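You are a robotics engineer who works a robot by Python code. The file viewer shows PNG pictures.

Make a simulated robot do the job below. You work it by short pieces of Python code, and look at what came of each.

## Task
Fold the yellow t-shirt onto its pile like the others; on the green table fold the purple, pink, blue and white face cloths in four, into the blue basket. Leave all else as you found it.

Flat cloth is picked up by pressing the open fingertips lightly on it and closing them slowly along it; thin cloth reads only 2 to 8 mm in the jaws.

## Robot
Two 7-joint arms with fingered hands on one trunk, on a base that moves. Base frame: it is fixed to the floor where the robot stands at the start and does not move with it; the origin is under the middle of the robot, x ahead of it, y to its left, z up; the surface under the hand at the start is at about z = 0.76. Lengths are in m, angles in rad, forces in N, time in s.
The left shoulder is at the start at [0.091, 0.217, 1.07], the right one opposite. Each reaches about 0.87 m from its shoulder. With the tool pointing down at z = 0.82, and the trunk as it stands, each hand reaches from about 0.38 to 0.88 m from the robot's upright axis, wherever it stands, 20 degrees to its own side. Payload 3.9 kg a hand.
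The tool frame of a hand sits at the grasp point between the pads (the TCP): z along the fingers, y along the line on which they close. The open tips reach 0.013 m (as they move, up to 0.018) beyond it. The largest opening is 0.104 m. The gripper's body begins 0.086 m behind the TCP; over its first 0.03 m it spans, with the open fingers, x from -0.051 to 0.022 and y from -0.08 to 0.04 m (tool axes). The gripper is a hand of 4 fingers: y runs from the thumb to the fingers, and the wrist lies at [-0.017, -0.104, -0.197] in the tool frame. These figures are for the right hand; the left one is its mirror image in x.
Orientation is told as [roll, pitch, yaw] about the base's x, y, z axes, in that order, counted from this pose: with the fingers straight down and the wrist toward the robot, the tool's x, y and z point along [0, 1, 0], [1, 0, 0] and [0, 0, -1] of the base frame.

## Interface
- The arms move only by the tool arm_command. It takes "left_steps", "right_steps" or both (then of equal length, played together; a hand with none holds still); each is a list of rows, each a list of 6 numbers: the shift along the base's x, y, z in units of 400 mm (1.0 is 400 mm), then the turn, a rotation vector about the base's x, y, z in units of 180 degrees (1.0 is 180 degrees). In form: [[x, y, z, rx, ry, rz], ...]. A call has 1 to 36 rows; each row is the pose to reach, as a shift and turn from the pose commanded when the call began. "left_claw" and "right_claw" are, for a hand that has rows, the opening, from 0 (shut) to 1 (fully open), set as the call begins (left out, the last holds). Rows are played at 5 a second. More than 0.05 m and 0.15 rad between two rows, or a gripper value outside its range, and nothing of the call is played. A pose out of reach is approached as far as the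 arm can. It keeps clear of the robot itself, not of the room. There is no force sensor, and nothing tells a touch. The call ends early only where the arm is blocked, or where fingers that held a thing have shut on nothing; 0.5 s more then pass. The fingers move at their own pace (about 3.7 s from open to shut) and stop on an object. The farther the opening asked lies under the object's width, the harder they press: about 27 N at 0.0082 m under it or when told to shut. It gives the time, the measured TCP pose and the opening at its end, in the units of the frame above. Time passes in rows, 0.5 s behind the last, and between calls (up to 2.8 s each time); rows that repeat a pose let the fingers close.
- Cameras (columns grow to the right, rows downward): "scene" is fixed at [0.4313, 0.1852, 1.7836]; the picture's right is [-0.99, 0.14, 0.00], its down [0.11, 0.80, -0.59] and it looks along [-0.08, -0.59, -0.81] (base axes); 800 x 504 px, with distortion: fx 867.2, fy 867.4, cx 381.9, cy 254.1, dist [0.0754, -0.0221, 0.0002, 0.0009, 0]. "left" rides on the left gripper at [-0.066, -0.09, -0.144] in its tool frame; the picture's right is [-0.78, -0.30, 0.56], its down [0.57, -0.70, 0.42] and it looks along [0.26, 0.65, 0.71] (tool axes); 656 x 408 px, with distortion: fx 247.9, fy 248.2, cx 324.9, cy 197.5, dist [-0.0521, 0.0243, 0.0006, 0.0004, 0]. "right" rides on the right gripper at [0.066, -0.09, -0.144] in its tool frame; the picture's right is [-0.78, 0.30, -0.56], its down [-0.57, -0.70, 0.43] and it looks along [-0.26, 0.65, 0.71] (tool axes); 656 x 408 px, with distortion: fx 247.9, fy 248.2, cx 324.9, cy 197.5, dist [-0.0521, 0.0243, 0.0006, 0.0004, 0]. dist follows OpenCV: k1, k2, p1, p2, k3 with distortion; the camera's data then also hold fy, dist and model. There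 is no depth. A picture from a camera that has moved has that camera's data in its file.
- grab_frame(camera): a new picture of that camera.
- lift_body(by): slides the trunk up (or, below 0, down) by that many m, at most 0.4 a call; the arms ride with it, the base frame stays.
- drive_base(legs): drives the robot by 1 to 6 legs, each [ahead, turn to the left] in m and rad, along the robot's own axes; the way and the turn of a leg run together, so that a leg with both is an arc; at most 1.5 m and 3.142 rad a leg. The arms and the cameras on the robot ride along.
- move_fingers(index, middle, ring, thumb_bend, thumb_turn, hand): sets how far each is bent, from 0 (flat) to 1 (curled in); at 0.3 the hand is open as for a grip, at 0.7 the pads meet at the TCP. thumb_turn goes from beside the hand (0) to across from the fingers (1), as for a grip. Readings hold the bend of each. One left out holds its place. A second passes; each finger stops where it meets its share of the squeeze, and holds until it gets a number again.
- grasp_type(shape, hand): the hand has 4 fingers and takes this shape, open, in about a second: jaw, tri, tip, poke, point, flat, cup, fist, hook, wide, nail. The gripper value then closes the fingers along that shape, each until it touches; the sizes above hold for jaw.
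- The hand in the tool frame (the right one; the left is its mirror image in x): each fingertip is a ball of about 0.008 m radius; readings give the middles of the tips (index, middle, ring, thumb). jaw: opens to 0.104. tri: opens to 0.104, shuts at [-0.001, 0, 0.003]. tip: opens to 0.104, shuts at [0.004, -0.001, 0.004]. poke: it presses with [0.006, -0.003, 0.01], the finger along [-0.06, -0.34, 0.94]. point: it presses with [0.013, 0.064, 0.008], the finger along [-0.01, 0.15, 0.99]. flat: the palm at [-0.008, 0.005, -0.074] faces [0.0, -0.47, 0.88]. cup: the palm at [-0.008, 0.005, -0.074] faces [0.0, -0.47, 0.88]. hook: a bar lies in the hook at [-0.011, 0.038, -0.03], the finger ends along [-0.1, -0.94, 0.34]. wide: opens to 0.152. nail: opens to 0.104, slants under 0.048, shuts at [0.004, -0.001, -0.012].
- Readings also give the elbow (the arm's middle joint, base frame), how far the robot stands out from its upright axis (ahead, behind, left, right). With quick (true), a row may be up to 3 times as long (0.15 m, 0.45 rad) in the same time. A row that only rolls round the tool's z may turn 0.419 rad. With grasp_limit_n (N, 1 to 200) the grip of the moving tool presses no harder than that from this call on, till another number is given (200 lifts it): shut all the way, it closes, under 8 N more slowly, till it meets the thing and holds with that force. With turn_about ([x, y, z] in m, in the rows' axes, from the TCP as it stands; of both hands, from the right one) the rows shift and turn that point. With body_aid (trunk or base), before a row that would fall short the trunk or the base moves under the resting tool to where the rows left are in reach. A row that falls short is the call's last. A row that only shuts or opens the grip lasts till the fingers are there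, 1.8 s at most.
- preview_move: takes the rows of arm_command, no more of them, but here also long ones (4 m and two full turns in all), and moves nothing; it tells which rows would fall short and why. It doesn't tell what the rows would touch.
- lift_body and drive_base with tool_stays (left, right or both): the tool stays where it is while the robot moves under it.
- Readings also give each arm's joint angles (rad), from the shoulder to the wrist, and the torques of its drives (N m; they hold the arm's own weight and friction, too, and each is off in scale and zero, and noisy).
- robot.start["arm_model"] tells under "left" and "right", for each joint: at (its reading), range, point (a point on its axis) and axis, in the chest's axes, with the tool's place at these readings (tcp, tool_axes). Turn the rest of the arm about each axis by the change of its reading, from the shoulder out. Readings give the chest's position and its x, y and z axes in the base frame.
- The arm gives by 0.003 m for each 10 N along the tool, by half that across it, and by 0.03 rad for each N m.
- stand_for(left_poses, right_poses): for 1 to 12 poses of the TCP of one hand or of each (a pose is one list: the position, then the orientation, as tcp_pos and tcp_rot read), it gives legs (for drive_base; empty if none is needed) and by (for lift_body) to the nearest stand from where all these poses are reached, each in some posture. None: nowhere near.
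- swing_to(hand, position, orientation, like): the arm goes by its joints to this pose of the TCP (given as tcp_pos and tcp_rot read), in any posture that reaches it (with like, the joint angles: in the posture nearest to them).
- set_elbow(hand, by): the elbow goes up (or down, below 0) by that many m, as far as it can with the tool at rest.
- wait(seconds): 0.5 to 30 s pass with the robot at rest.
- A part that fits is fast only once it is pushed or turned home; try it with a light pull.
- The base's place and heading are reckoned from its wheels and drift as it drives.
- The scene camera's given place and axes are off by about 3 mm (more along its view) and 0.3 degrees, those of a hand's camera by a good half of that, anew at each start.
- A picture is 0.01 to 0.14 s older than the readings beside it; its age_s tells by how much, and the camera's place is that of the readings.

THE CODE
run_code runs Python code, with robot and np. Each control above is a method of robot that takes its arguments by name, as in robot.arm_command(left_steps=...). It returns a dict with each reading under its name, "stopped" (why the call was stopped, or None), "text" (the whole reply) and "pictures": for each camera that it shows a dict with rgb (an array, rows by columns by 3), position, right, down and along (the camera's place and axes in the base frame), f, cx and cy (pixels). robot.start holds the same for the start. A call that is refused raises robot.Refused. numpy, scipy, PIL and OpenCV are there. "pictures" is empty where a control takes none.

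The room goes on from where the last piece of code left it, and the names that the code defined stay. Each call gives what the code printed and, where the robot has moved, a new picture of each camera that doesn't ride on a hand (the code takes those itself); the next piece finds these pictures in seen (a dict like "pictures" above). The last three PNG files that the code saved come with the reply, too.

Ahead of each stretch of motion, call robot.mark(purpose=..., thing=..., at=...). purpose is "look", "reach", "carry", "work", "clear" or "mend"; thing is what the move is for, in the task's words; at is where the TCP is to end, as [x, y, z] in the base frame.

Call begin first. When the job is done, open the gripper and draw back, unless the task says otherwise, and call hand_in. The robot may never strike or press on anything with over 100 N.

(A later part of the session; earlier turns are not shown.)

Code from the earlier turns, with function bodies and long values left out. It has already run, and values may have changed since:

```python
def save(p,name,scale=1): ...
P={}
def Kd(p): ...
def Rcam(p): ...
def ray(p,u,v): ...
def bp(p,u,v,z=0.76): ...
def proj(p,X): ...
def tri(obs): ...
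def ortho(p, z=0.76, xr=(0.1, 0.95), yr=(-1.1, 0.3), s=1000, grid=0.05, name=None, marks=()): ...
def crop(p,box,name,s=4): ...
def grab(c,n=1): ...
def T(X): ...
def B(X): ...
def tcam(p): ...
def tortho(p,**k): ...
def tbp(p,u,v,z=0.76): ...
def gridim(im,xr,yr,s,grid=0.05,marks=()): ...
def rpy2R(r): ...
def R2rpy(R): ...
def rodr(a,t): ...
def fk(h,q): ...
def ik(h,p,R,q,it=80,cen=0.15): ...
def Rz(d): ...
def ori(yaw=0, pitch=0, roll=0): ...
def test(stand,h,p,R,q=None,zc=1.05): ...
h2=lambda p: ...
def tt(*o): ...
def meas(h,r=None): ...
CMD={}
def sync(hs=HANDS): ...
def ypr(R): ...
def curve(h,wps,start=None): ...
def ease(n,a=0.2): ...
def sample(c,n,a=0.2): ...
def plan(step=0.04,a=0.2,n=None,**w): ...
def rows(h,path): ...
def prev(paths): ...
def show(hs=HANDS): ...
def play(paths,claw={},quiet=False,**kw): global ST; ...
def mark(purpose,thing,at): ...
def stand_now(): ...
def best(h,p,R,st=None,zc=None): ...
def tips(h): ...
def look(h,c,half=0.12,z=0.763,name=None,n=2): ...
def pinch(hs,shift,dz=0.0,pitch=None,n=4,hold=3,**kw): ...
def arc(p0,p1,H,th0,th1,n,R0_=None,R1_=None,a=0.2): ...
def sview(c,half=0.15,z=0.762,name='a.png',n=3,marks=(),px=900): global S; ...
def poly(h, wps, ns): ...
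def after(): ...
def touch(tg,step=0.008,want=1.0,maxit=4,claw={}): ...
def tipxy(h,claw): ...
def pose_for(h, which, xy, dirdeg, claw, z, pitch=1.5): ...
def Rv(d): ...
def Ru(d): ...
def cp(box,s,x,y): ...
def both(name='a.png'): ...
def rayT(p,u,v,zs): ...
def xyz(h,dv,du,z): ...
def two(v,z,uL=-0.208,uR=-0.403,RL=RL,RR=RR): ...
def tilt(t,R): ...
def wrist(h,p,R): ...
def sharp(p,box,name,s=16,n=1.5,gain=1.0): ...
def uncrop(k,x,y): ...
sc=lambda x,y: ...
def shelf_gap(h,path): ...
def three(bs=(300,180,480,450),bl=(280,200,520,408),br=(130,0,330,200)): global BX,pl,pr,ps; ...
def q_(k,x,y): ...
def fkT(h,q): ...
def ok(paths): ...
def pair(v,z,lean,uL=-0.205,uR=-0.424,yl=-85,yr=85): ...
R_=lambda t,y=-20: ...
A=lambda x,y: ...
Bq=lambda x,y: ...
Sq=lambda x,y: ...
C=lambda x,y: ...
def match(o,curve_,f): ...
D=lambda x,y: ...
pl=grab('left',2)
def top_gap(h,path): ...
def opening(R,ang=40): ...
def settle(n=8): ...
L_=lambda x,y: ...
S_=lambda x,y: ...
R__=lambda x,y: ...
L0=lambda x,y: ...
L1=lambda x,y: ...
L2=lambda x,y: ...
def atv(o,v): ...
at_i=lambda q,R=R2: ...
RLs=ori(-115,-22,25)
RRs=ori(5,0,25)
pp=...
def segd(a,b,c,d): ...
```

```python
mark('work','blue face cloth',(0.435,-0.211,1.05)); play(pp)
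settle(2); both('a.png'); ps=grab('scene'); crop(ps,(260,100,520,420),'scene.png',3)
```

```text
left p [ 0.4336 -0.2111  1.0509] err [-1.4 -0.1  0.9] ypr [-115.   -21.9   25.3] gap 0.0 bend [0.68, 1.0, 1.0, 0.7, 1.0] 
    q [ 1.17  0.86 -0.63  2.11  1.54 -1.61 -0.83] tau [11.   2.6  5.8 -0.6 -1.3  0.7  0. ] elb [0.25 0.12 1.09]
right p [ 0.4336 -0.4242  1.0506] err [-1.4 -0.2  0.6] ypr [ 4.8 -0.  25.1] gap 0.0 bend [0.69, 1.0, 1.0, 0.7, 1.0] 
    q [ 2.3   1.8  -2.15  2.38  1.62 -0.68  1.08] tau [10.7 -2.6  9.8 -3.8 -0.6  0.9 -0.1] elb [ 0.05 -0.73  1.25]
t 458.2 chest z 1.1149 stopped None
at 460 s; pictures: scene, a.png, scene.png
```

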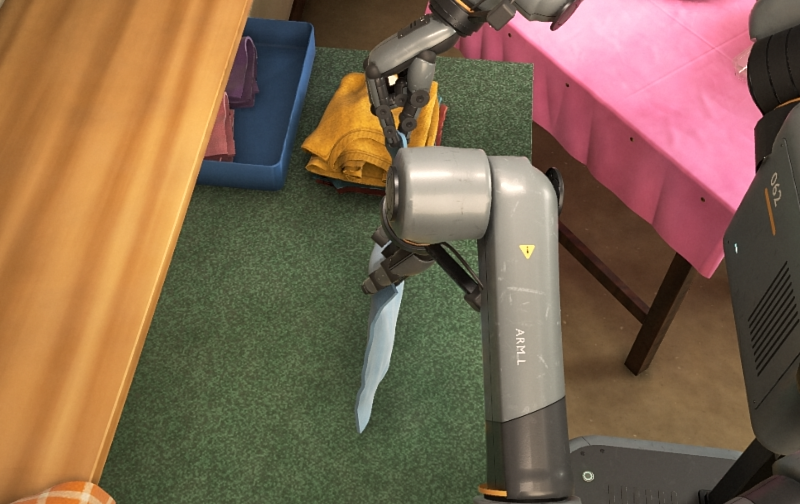

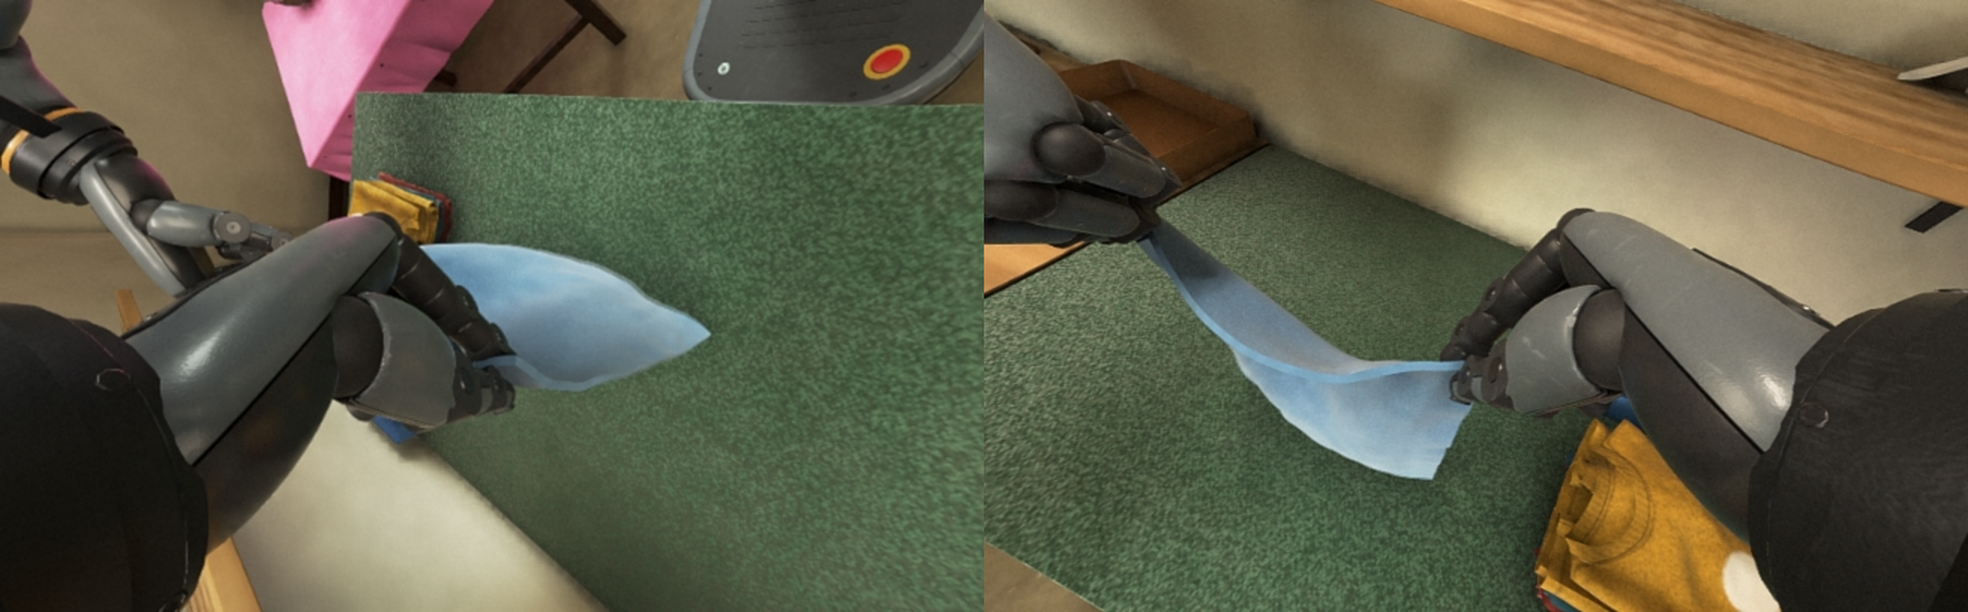

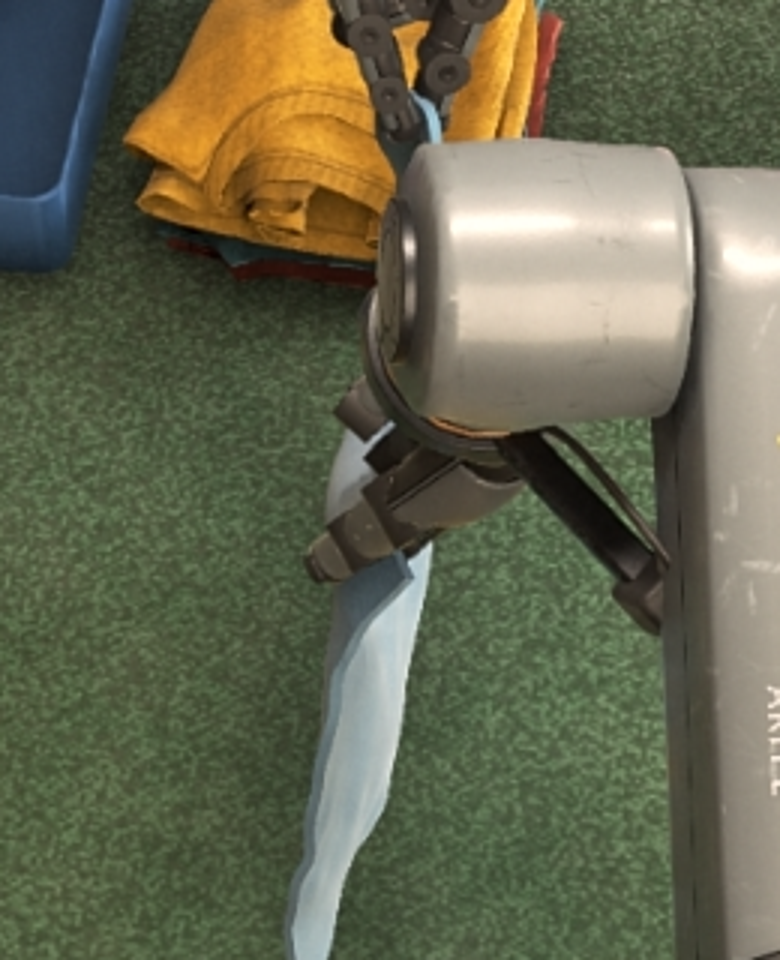

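```python
print('LL',tt((ps,361,432),(P['left'],710/1.5,334/1.5)))
for z in (0.79,0.80,0.81): print('LR',tbp(P['right'],(1431-984)/1.5,478/1.5,z))
pp=plan(step=0.026,left=[((0.424,-0.207,1.017),RLs),((0.495,-0.207,0.937),RLs),((0.572,-0.207,0.86),ori(-112,-18,25))],
        right=[((0.424,-0.428,1.017),RRs),((0.495,-0.428,0.937),ori(5,0,25)),((0.572,-0.428,0.86),ori(5,0,25))])
print(len(pp['left']),ok(pp),shelf_gap('left',pp['left']).min())
```

```text
LL (array([ 0.4467, -0.1576,  0.8094]), array([0.0004, 0.0004]))
LR [ 0.448  -0.4248  0.79  ]
LR [ 0.4455 -0.425   0.8   ]
LR [ 0.4431 -0.4252  0.81  ]
12 (True, 'every row is in reach') 0.04
at 460 s; pictures: scene
```

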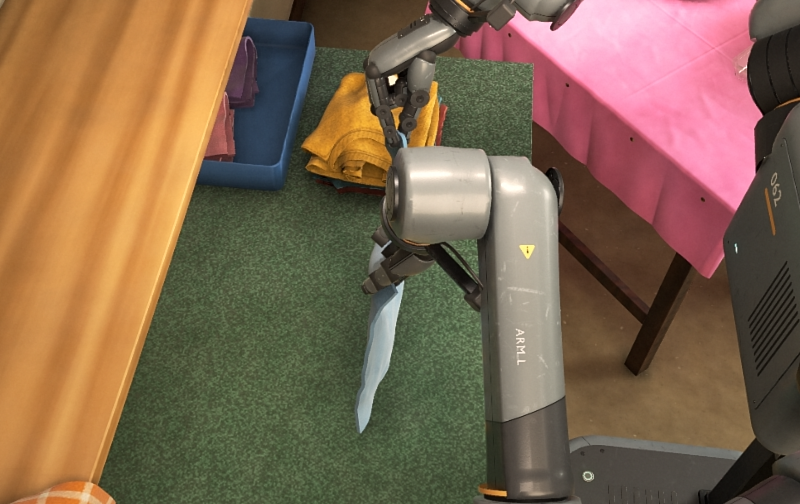

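```python
def bluemask(a): a=a.astype(float); return (a[...,2]>a[...,0]+12)&(a[...,2]>a[...,1]+3)&(a[...,2]>100)
for i in range(10):
    m=bluemask(grab('scene',1)['rgb'])[300:480,320:440]; ys,xs=np.nonzero(m); k=ys.argmax(); print(xs[k]+320,ys[k]+300,end=' | ')
both('a.png')
```

```text
365 421 | 366 417 | 389 314 | 363 426 | 372 330 | 361 428 | 361 428 | 366 420 | 362 426 | 364 421 |
at 460 s; pictures: a.png
```

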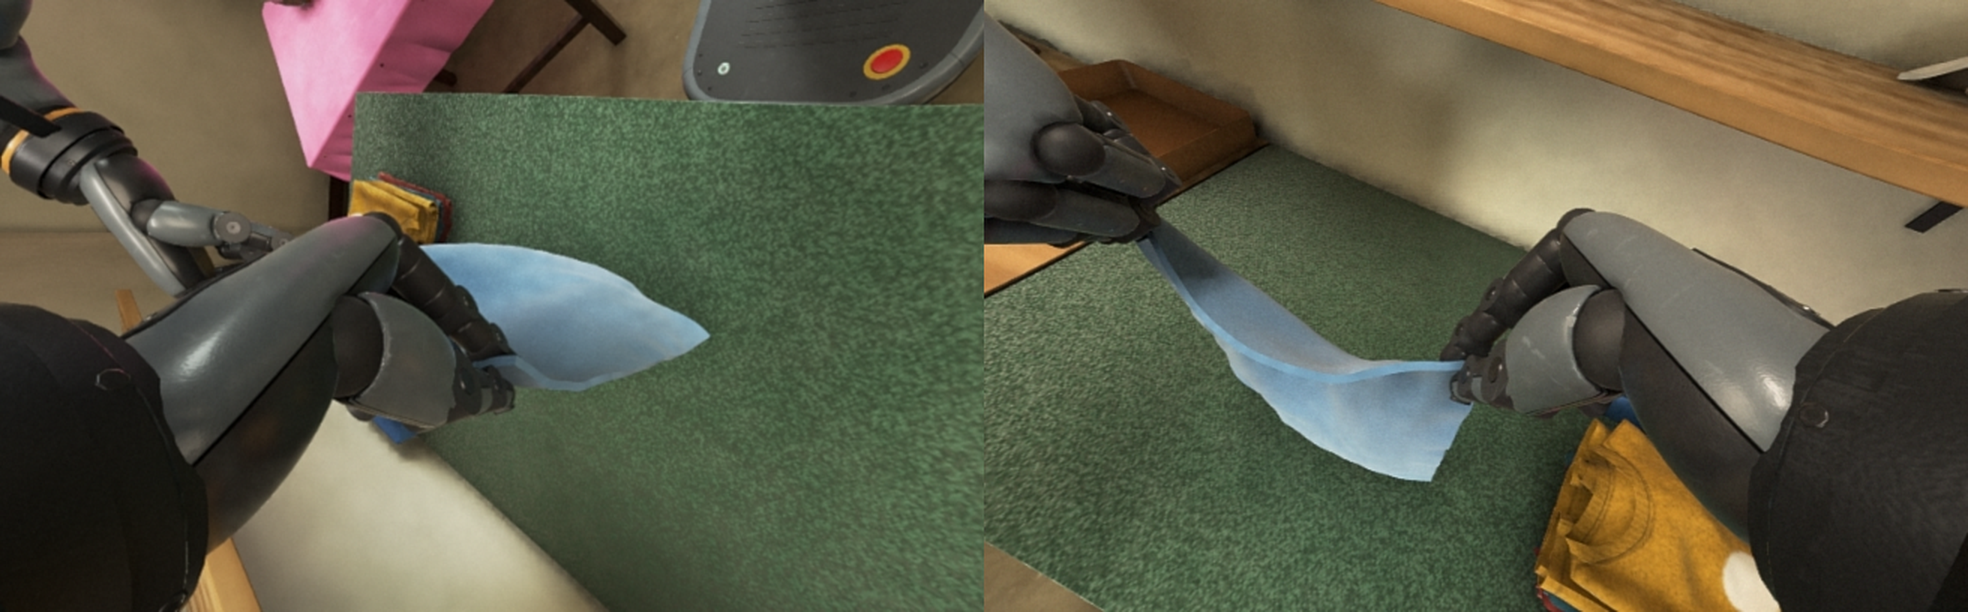

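```python
pp=plan(step=0.024,left=[((0.418,-0.207,1.008),RLs),((0.487,-0.207,0.932),RLs),((0.56,-0.207,0.858),ori(-112,-18,25))],
        right=[((0.42,-0.428,1.02),RRs),((0.492,-0.428,0.942),ori(8,0,25)),((0.568,-0.428,0.866),ori(12,0,22))])
print(len(pp['left']),ok(pp),shelf_gap('left',pp['left']).min())
mark('work','blue face cloth',(0.56,-0.207,0.858)); play(pp)
both('a.png'); sview((0.5,-0.31),0.2,z=0.765,name='scene.png')
```

```text
13 (True, 'every row is in reach') 0.051
left p [ 0.5594 -0.2069  0.8583] err [-0.6  0.1  0.3] ypr [-112.1  -17.9   24.9] gap 0.0 bend [0.68, 1.0, 1.0, 0.7, 1.0] 
    q [ 1.    0.67 -0.86  1.62  1.3  -1.26 -1.19] tau [12.9  3.1  6.8  2.8 -1.1  0.7  0.1] elb [0.25 0.09 1.02]
right p [ 0.5668 -0.4278  0.8663] err [-1.2  0.2  0.3] ypr [11.9 -0.1 22. ] gap 0.0 bend [0.69, 1.0, 1.0, 0.7, 1.0] 
    q [ 1.7   1.23 -2.03  1.79  1.63 -0.26  0.82] tau [18.   3.   9.7 -3.  -0.6  1.1 -0.1] elb [ 0.2  -0.67  1.21]
t 463.2 chest z 1.1151 stopped None
at 463 s; pictures: scene, a.png, scene.png
```

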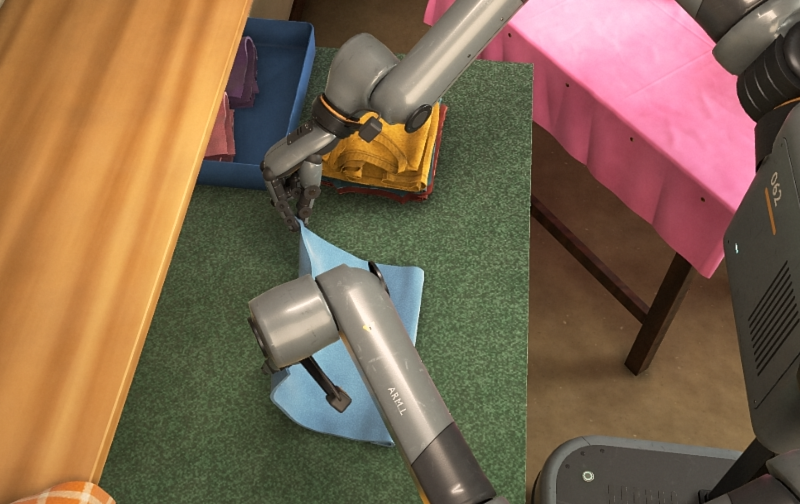

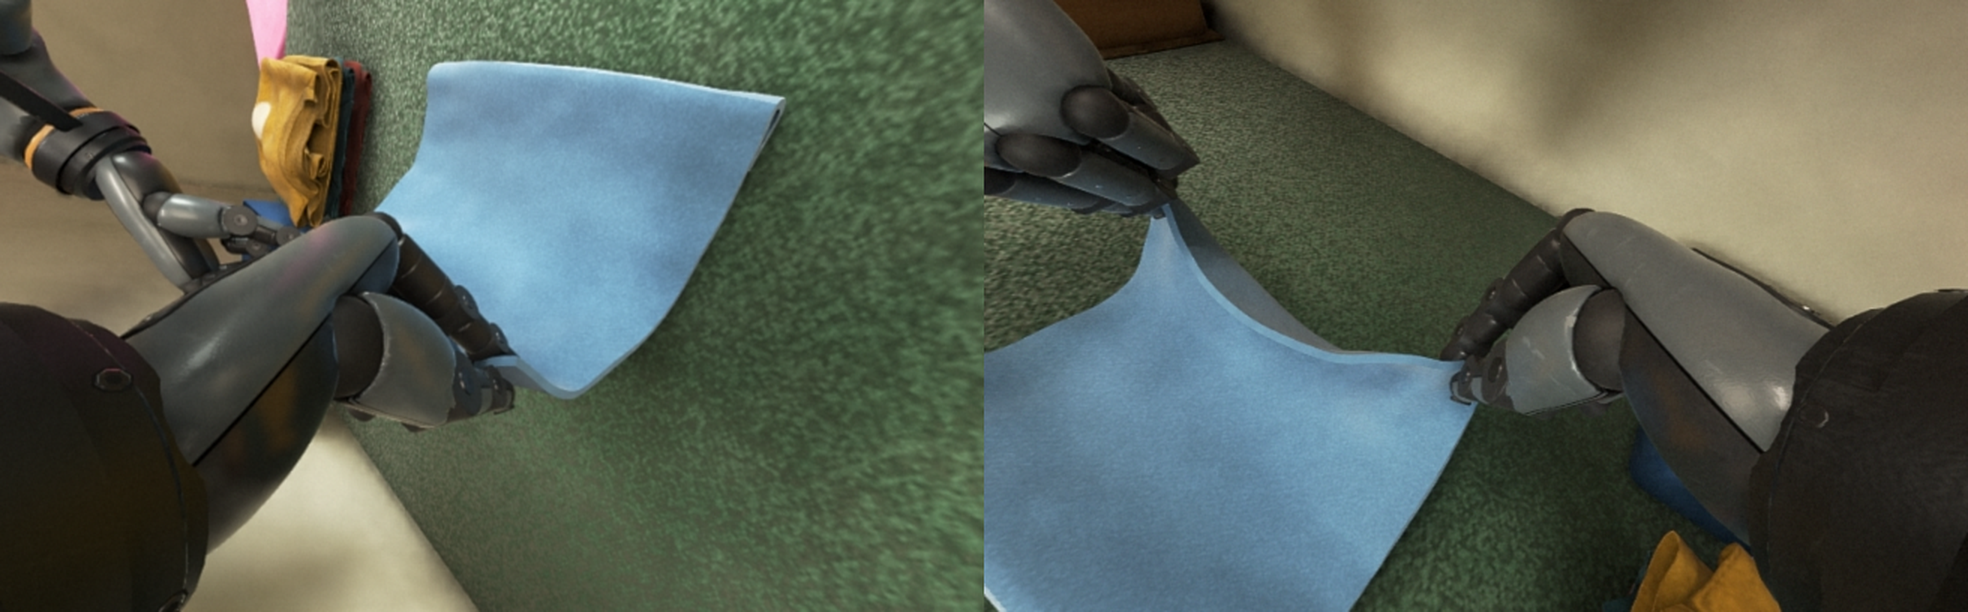

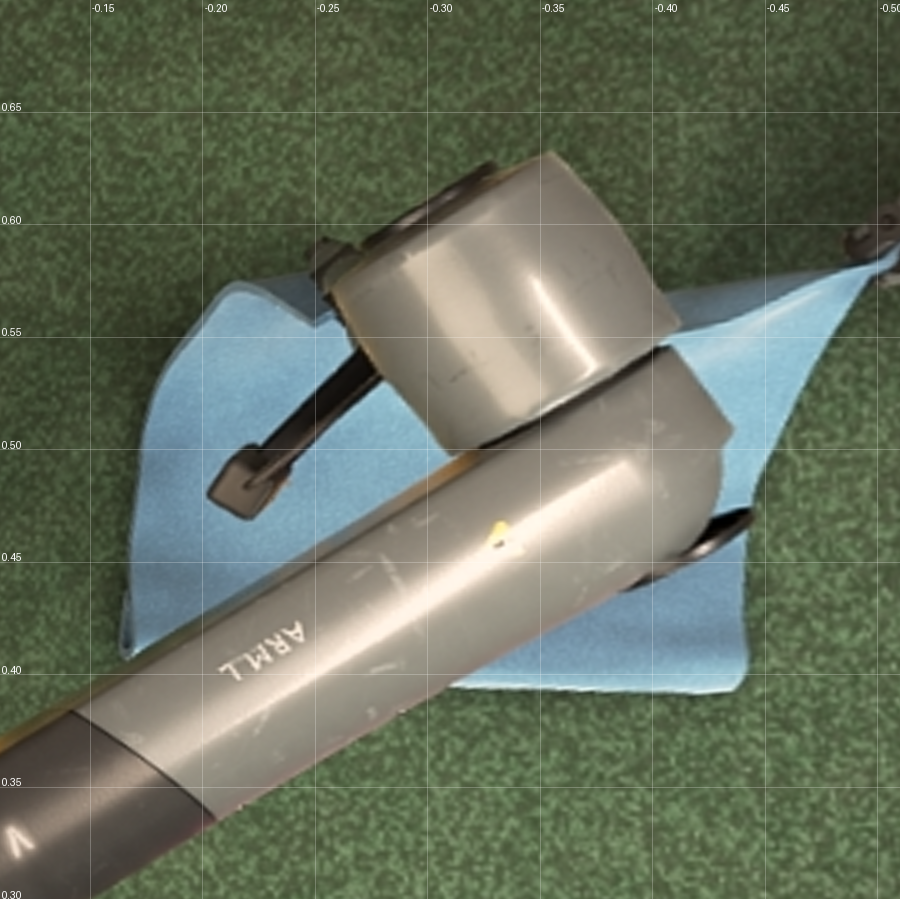

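```python
sharp(P['left'],(440,40,560,170),'left.png',8)
for xy in [(783,98),(752,168),(430,70)]: print(tbp(P['left'],xy[0]/1.5,xy[1]/1.5,0.77))
pp=plan(step=0.02,left=[((0.645,-0.207,0.85),ori(-105,-18,40))],right=[((0.653,-0.428,0.858),ori(14,8,22))])
print(ok(pp),shelf_gap('left',pp['left']),shelf_gap('right',pp['right']))
```

```text
[ 0.4093 -0.1591  0.77  ]
[ 0.4399 -0.1589  0.77  ]
[ 0.402  -0.4349  0.77  ]
(True, 'every row is in reach') [0.05  0.048 0.046 0.046 0.047 0.048] [0.084 0.077 0.071 0.066 0.063 0.062]
at 463 s; pictures: scene, left.png
```

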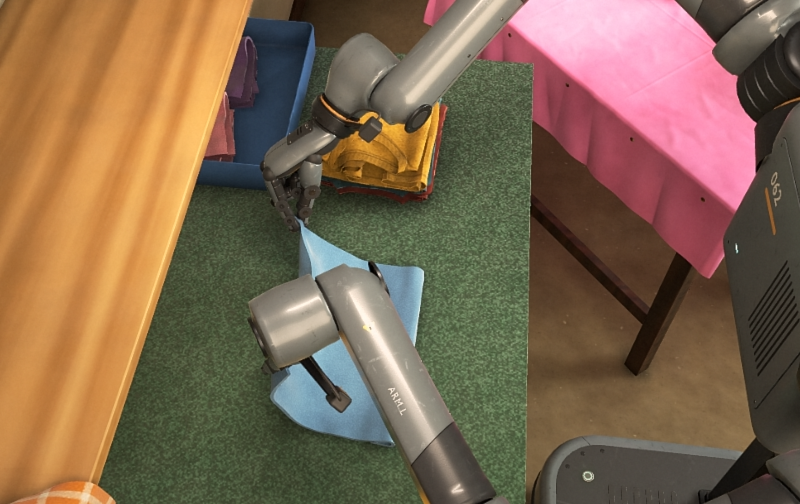

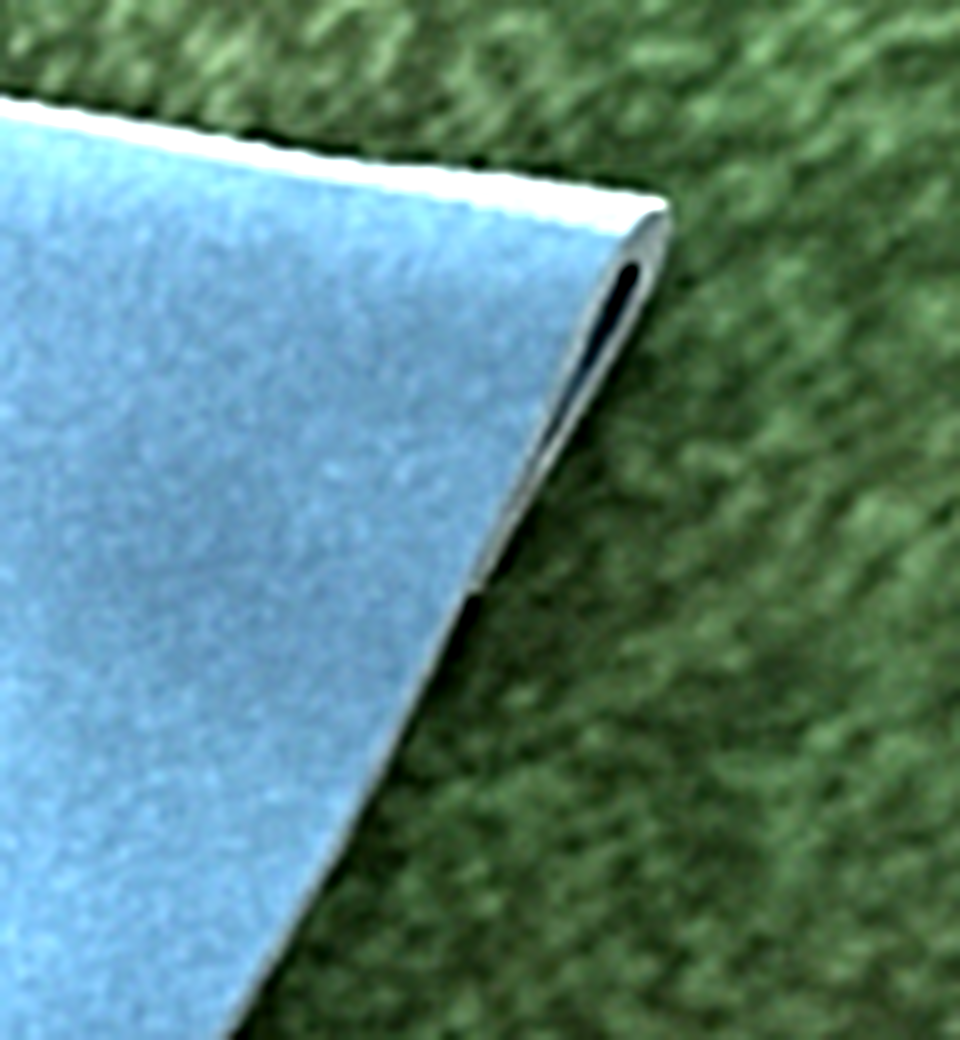

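```python
mark('mend','blue face cloth',(0.645,-0.207,0.85)); play(pp)
both('a.png'); sview((0.53,-0.31),0.2,z=0.765,name='scene.png')
```

```text
left p [ 0.644  -0.2072  0.8506] err [-1.  -0.2  0.6] ypr [-105.2  -17.8   40.1] gap 0.0 bend [0.68, 1.0, 1.0, 0.7, 1.0] 
    q [ 1.    0.59 -0.87  1.41  1.16 -0.99 -1.33] tau [13.9  3.1  5.9  2.4 -1.2  1.   0.1] elb [0.26 0.07 1.01]
right p [ 0.6518 -0.4282  0.8579] err [-1.2 -0.2 -0.1] ypr [13.8  8.  22.3] gap 0.0 bend [0.69, 1.0, 1.0, 0.7, 1.0] 
    q [ 1.44  1.05 -1.69  1.41  1.9  -0.31  0.34] tau [20.2  4.6 10.9 -2.8 -0.5  1.3 -0.1] elb [ 0.24 -0.65  1.15]
t 464.9 chest z 1.1151 stopped None
at 465 s; pictures: scene, a.png, scene.png
```

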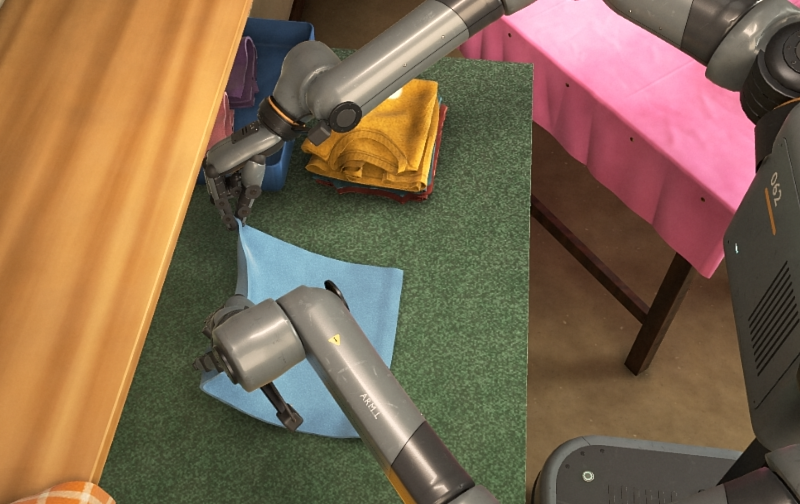

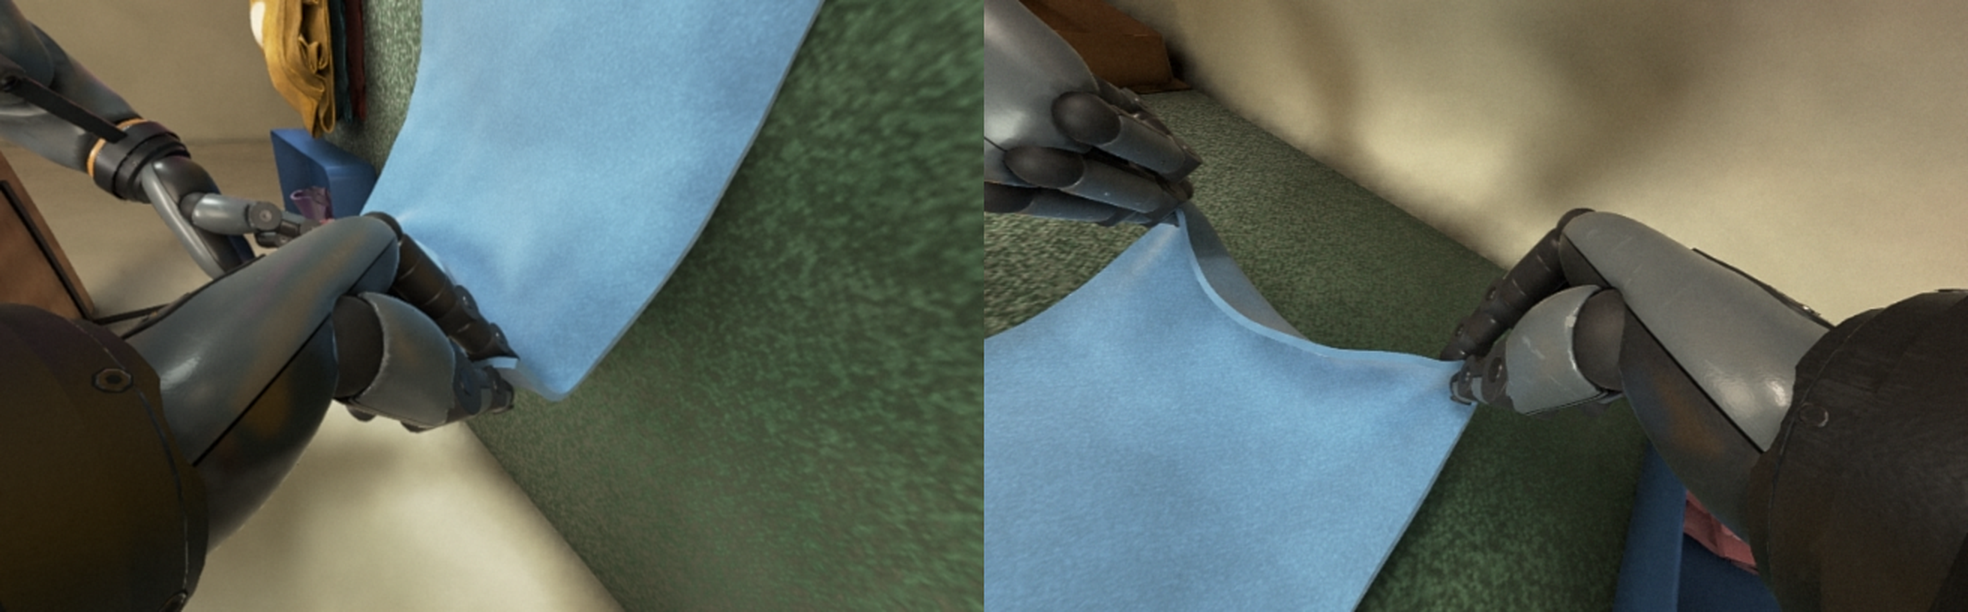

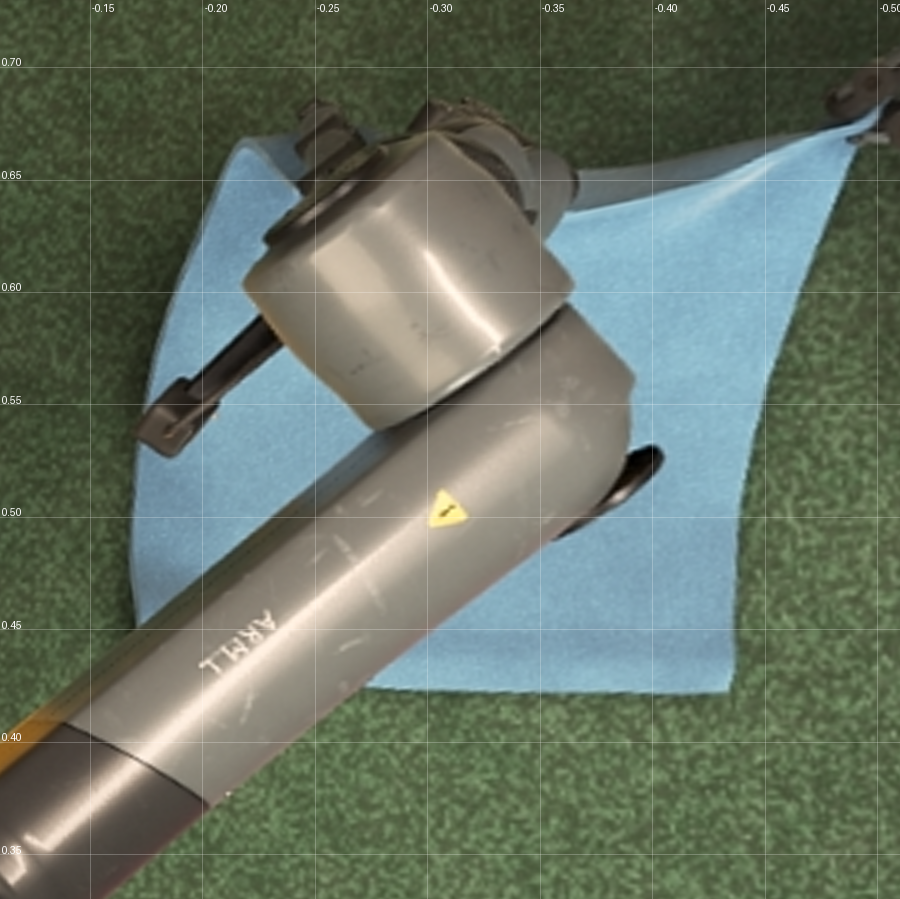

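```python
pp=plan(step=0.024,left=[((0.60,-0.203,0.868),ori(-108,-20,36)),((0.54,-0.199,0.864),ori(-110,-22,34)),((0.485,-0.196,0.83),ori(-112,-24,32)),((0.456,-0.195,0.802),ori(-112,-25,32))],
        right=[((0.598,-0.425,0.874),ori(18,10,18)),((0.53,-0.422,0.868),ori(24,15,15)),((0.471,-0.419,0.832),ori(30,20,12)),((0.44,-0.418,0.802),ori(34,24,10))])
print(len(pp['left']),ok(pp),shelf_gap('left',pp['left']).min())
mark('work','blue face cloth',(0.456,-0.195,0.802)); play(pp)
both('a.png'); sview((0.5,-0.31),0.18,z=0.77,name='scene.png')
```

```text
13 (True, 'every row is in reach') 0.045
left p [ 0.4549 -0.1947  0.8018] err [-1.1  0.3 -0.2] ypr [-112.2  -24.7   31.8] gap 0.0 bend [0.68, 1.0, 1.0, 0.7, 1.0] 
    q [ 0.71  0.85 -0.97  2.1   0.91 -1.16 -1.  ] tau [ 9.4  2.   5.8  2.9 -1.5  0.6  0.1] elb [0.19 0.15 0.98]
right p [ 0.439  -0.4188  0.803 ] err [-1.  -0.8  1. ] ypr [33.6 24.1  9.9] gap 0.0 bend [0.69, 1.0, 1.0, 0.7, 1.0] 
    q [ 0.3   1.38 -0.93  2.07  0.06 -0.07  1.22] tau [10.6  6.2  9.4  2.3 -0.2  0.8 -0.1] elb [ 0.06 -0.75  1.05]
t 468.1 chest z 1.116 stopped None
at 468 s; pictures: scene, a.png, scene.png
```

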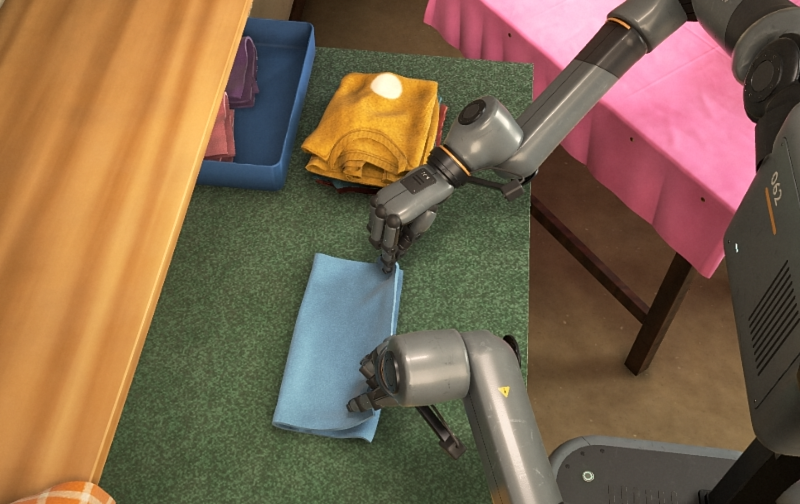

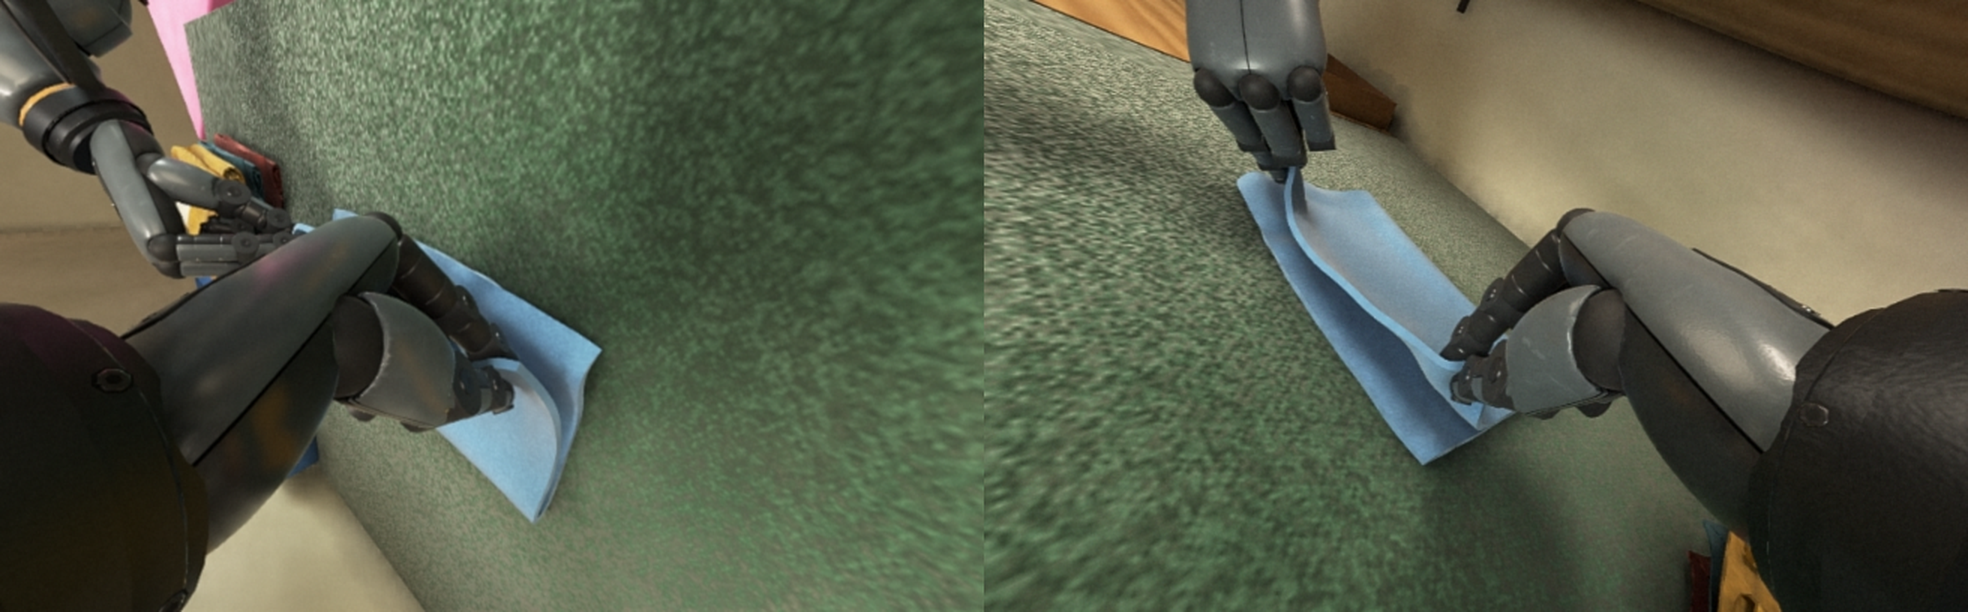

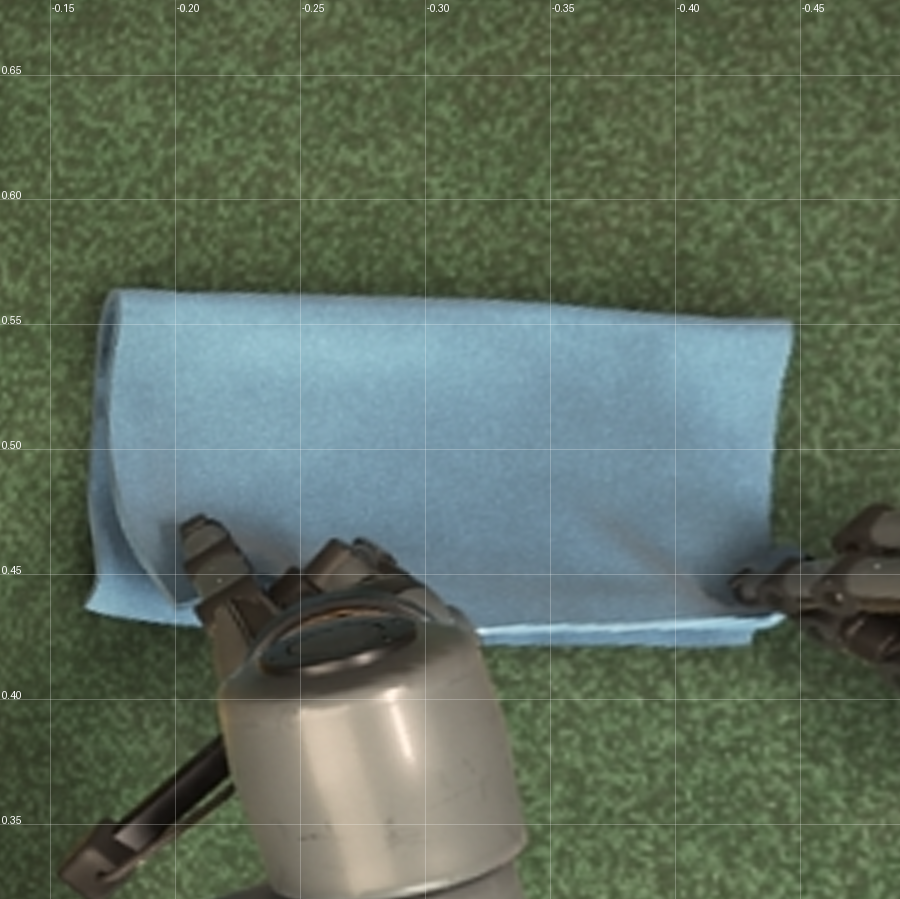

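```python
rel={'left':poly('left',[((0.455,-0.193,0.802),None),((0.412,-0.19,0.806),None)],[2,3]),'right':poly('right',[((0.441,-0.418,0.802),None),((0.408,-0.436,0.806),None)],[2,3])}
print(ok(rel))
mark('clear','blue face cloth',(0.412,-0.19,0.806)); play(rel,claw={'left':0.25,'right':0.25},quiet=True)
pL,RL=pose_for('left','thumb',(0.497,-0.157),-86,0.42,0.7775,7); print(pL,ypr(RL))
pp=plan(step=0.03,left=[((0.405,-0.185,0.835),ori(-105,-15,22)),((0.45,-0.183,0.84),ori(-90,0,8)),(pL+[0,0,0.045],RL)],right=[((0.37,-0.47,0.835),ori(50,14,4)),((0.345,-0.54,0.875),ori(65,5,-4)),((0.345,-0.60,0.885),ori(72,0,-8))])
print(len(pp['left']),ok(pp))
mark('reach','blue face cloth',pL+[0,0,0.045]); play(pp,claw={'left':0.42,'right':0.44})
both('a.png'); sview((0.5,-0.31),0.18,z=0.77,name='scene.png'); look('left',(0.5,-0.22),0.1,z=0.772,name='left.png')
```

```text
(True, 'every row is in reach')
[ 0.5037 -0.1855  0.7775] [-76.8039   7.       0.    ]
15 (True, 'every row is in reach')
left p [ 0.5028 -0.1855  0.8229] err [-0.9 -0.   0.4] ypr [-76.8   6.8   0.1] gap 0.0432 bend [0.53, 0.93, 0.95, 0.54, 1.0] 
    q [ 0.69  0.74 -0.64  1.73  1.42 -1.14 -0.59] tau [11.   3.4  5.6  2.8 -0.6  1.1  0. ] elb [0.19 0.13 0.97]
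right p [ 0.3437 -0.6002  0.8856] err [-1.3 -0.2  0.6] ypr [72.  -0.  -7.9] gap 0.0444 bend [0.53, 0.93, 0.95, 0.54, 1.0] 
    q [ 0.81  2.05 -1.34  2.   -0.51  0.76  1.39] tau [ 7.8  6.4  9.  -2.1  0.7  0.2 -0. ] elb [-0.01 -0.74  1.23]
t 473.3 chest z 1.116 stopped None
at 473 s; pictures: scene, a.png, scene.png, left.png
```

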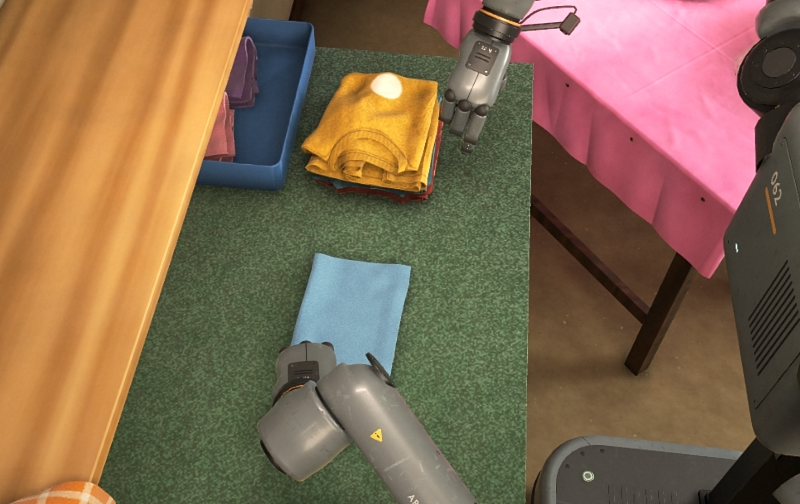

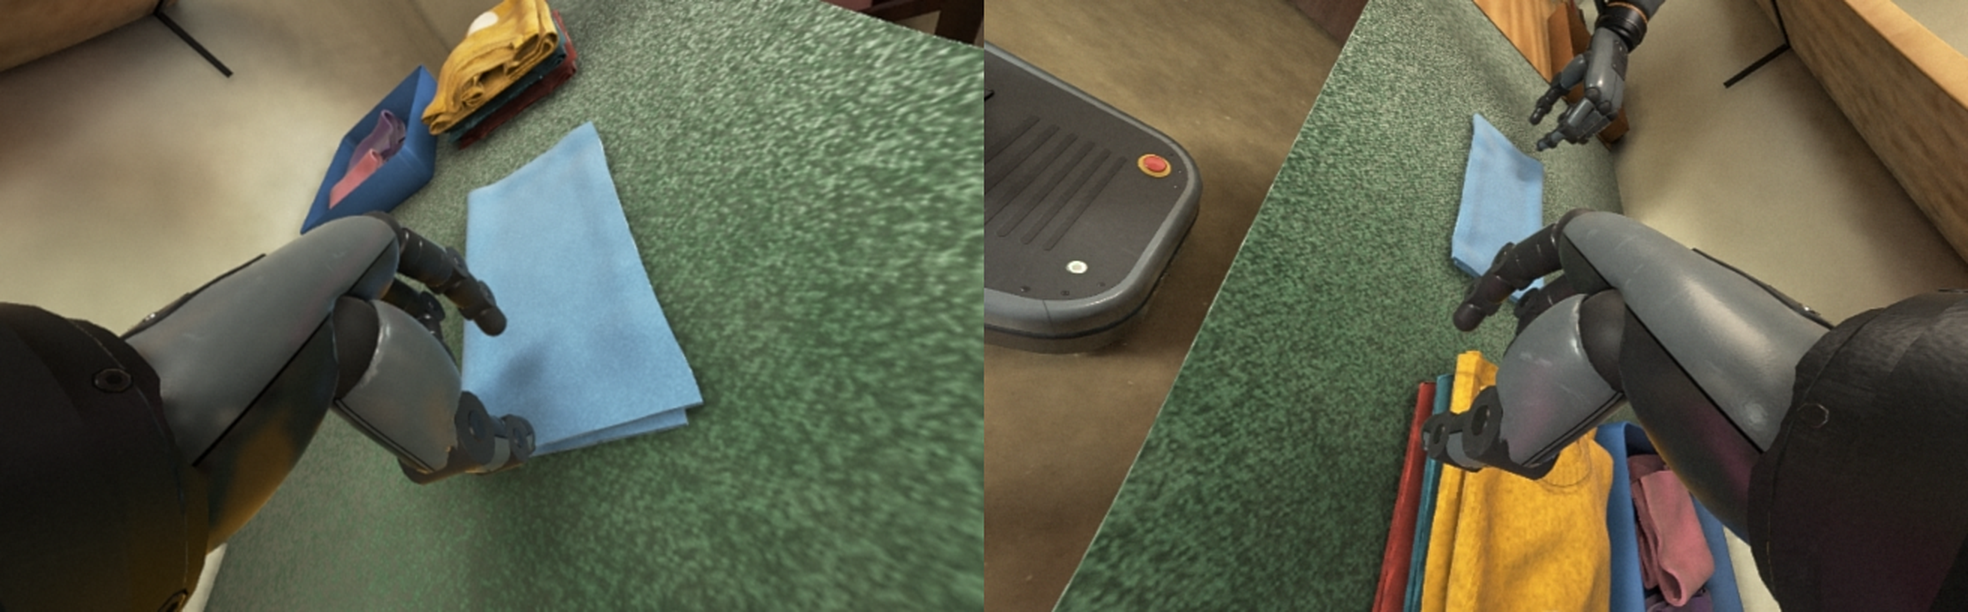

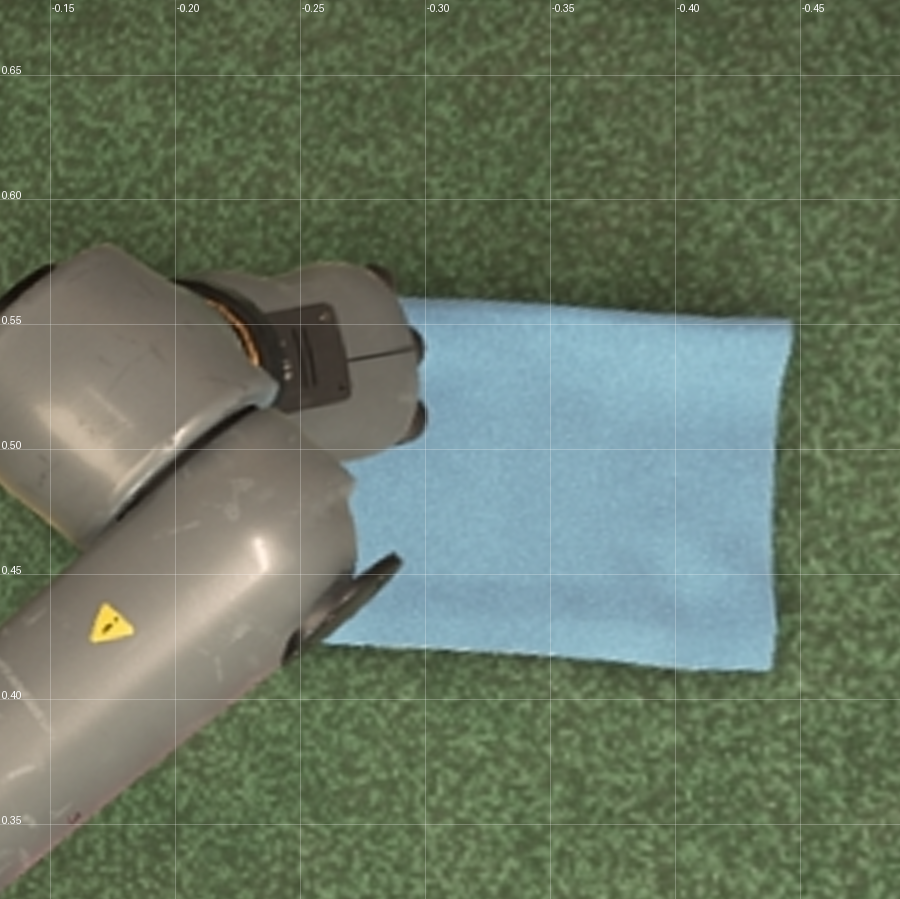

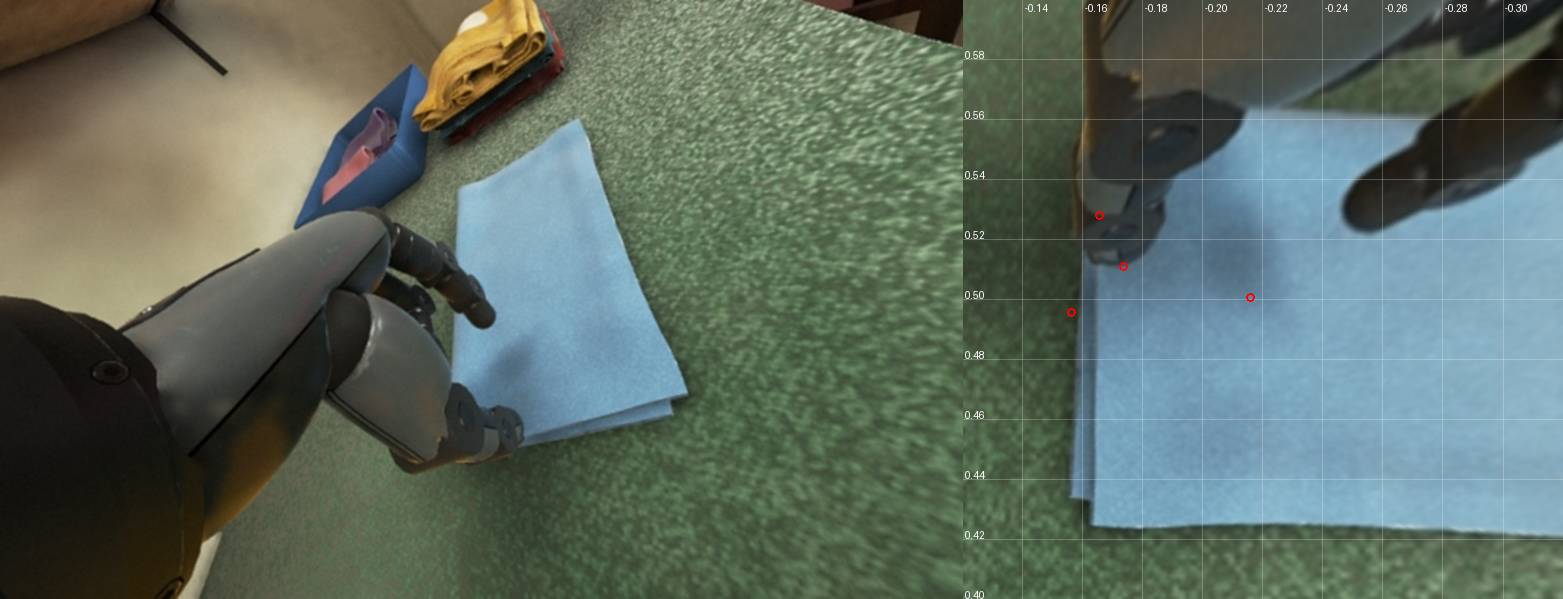

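```python
pL,RL=pose_for('left','thumb',(0.494,-0.148),-90,0.42,0.779,8.5); print(pL,ypr(RL))
mark('reach','blue face cloth',pL); touch({'left':(pL,RL)},step=0.012)
print(tips('left')); look('left',(0.5,-0.2),0.08,z=0.772,name='left.png')
```

```text
[ 0.4986 -0.1767  0.779 ] [-80.8039   8.5      0.    ]
  z {'left': (np.float64(0.779), np.float64(-0.1))}
  z {'left': (np.float64(0.7765), np.float64(0.2))}
  z {'left': (np.float64(0.774), np.float64(2.4))}
left p [ 0.4976 -0.1769  0.7764] err [-1.1 -0.2  2.4] ypr [-80.8   8.4   0. ] gap 0.0434 bend [0.53, 0.93, 0.95, 0.53, 1.0] 
    q [ 0.64  0.71 -0.65  1.64  1.48 -1.11 -0.78] tau [10.3  2.7  4.6  2.4 -0.6  0.5  0. ] elb [0.18 0.13 0.95]
t 475.7 chest z 1.1161 stopped None
[[ 0.4936 -0.2072  0.7765]
 [ 0.5068 -0.1642  0.8218]
 [ 0.5242 -0.1571  0.8286]
 [ 0.4926 -0.1474  0.7691]]
at 476 s; pictures: scene, left.png
```

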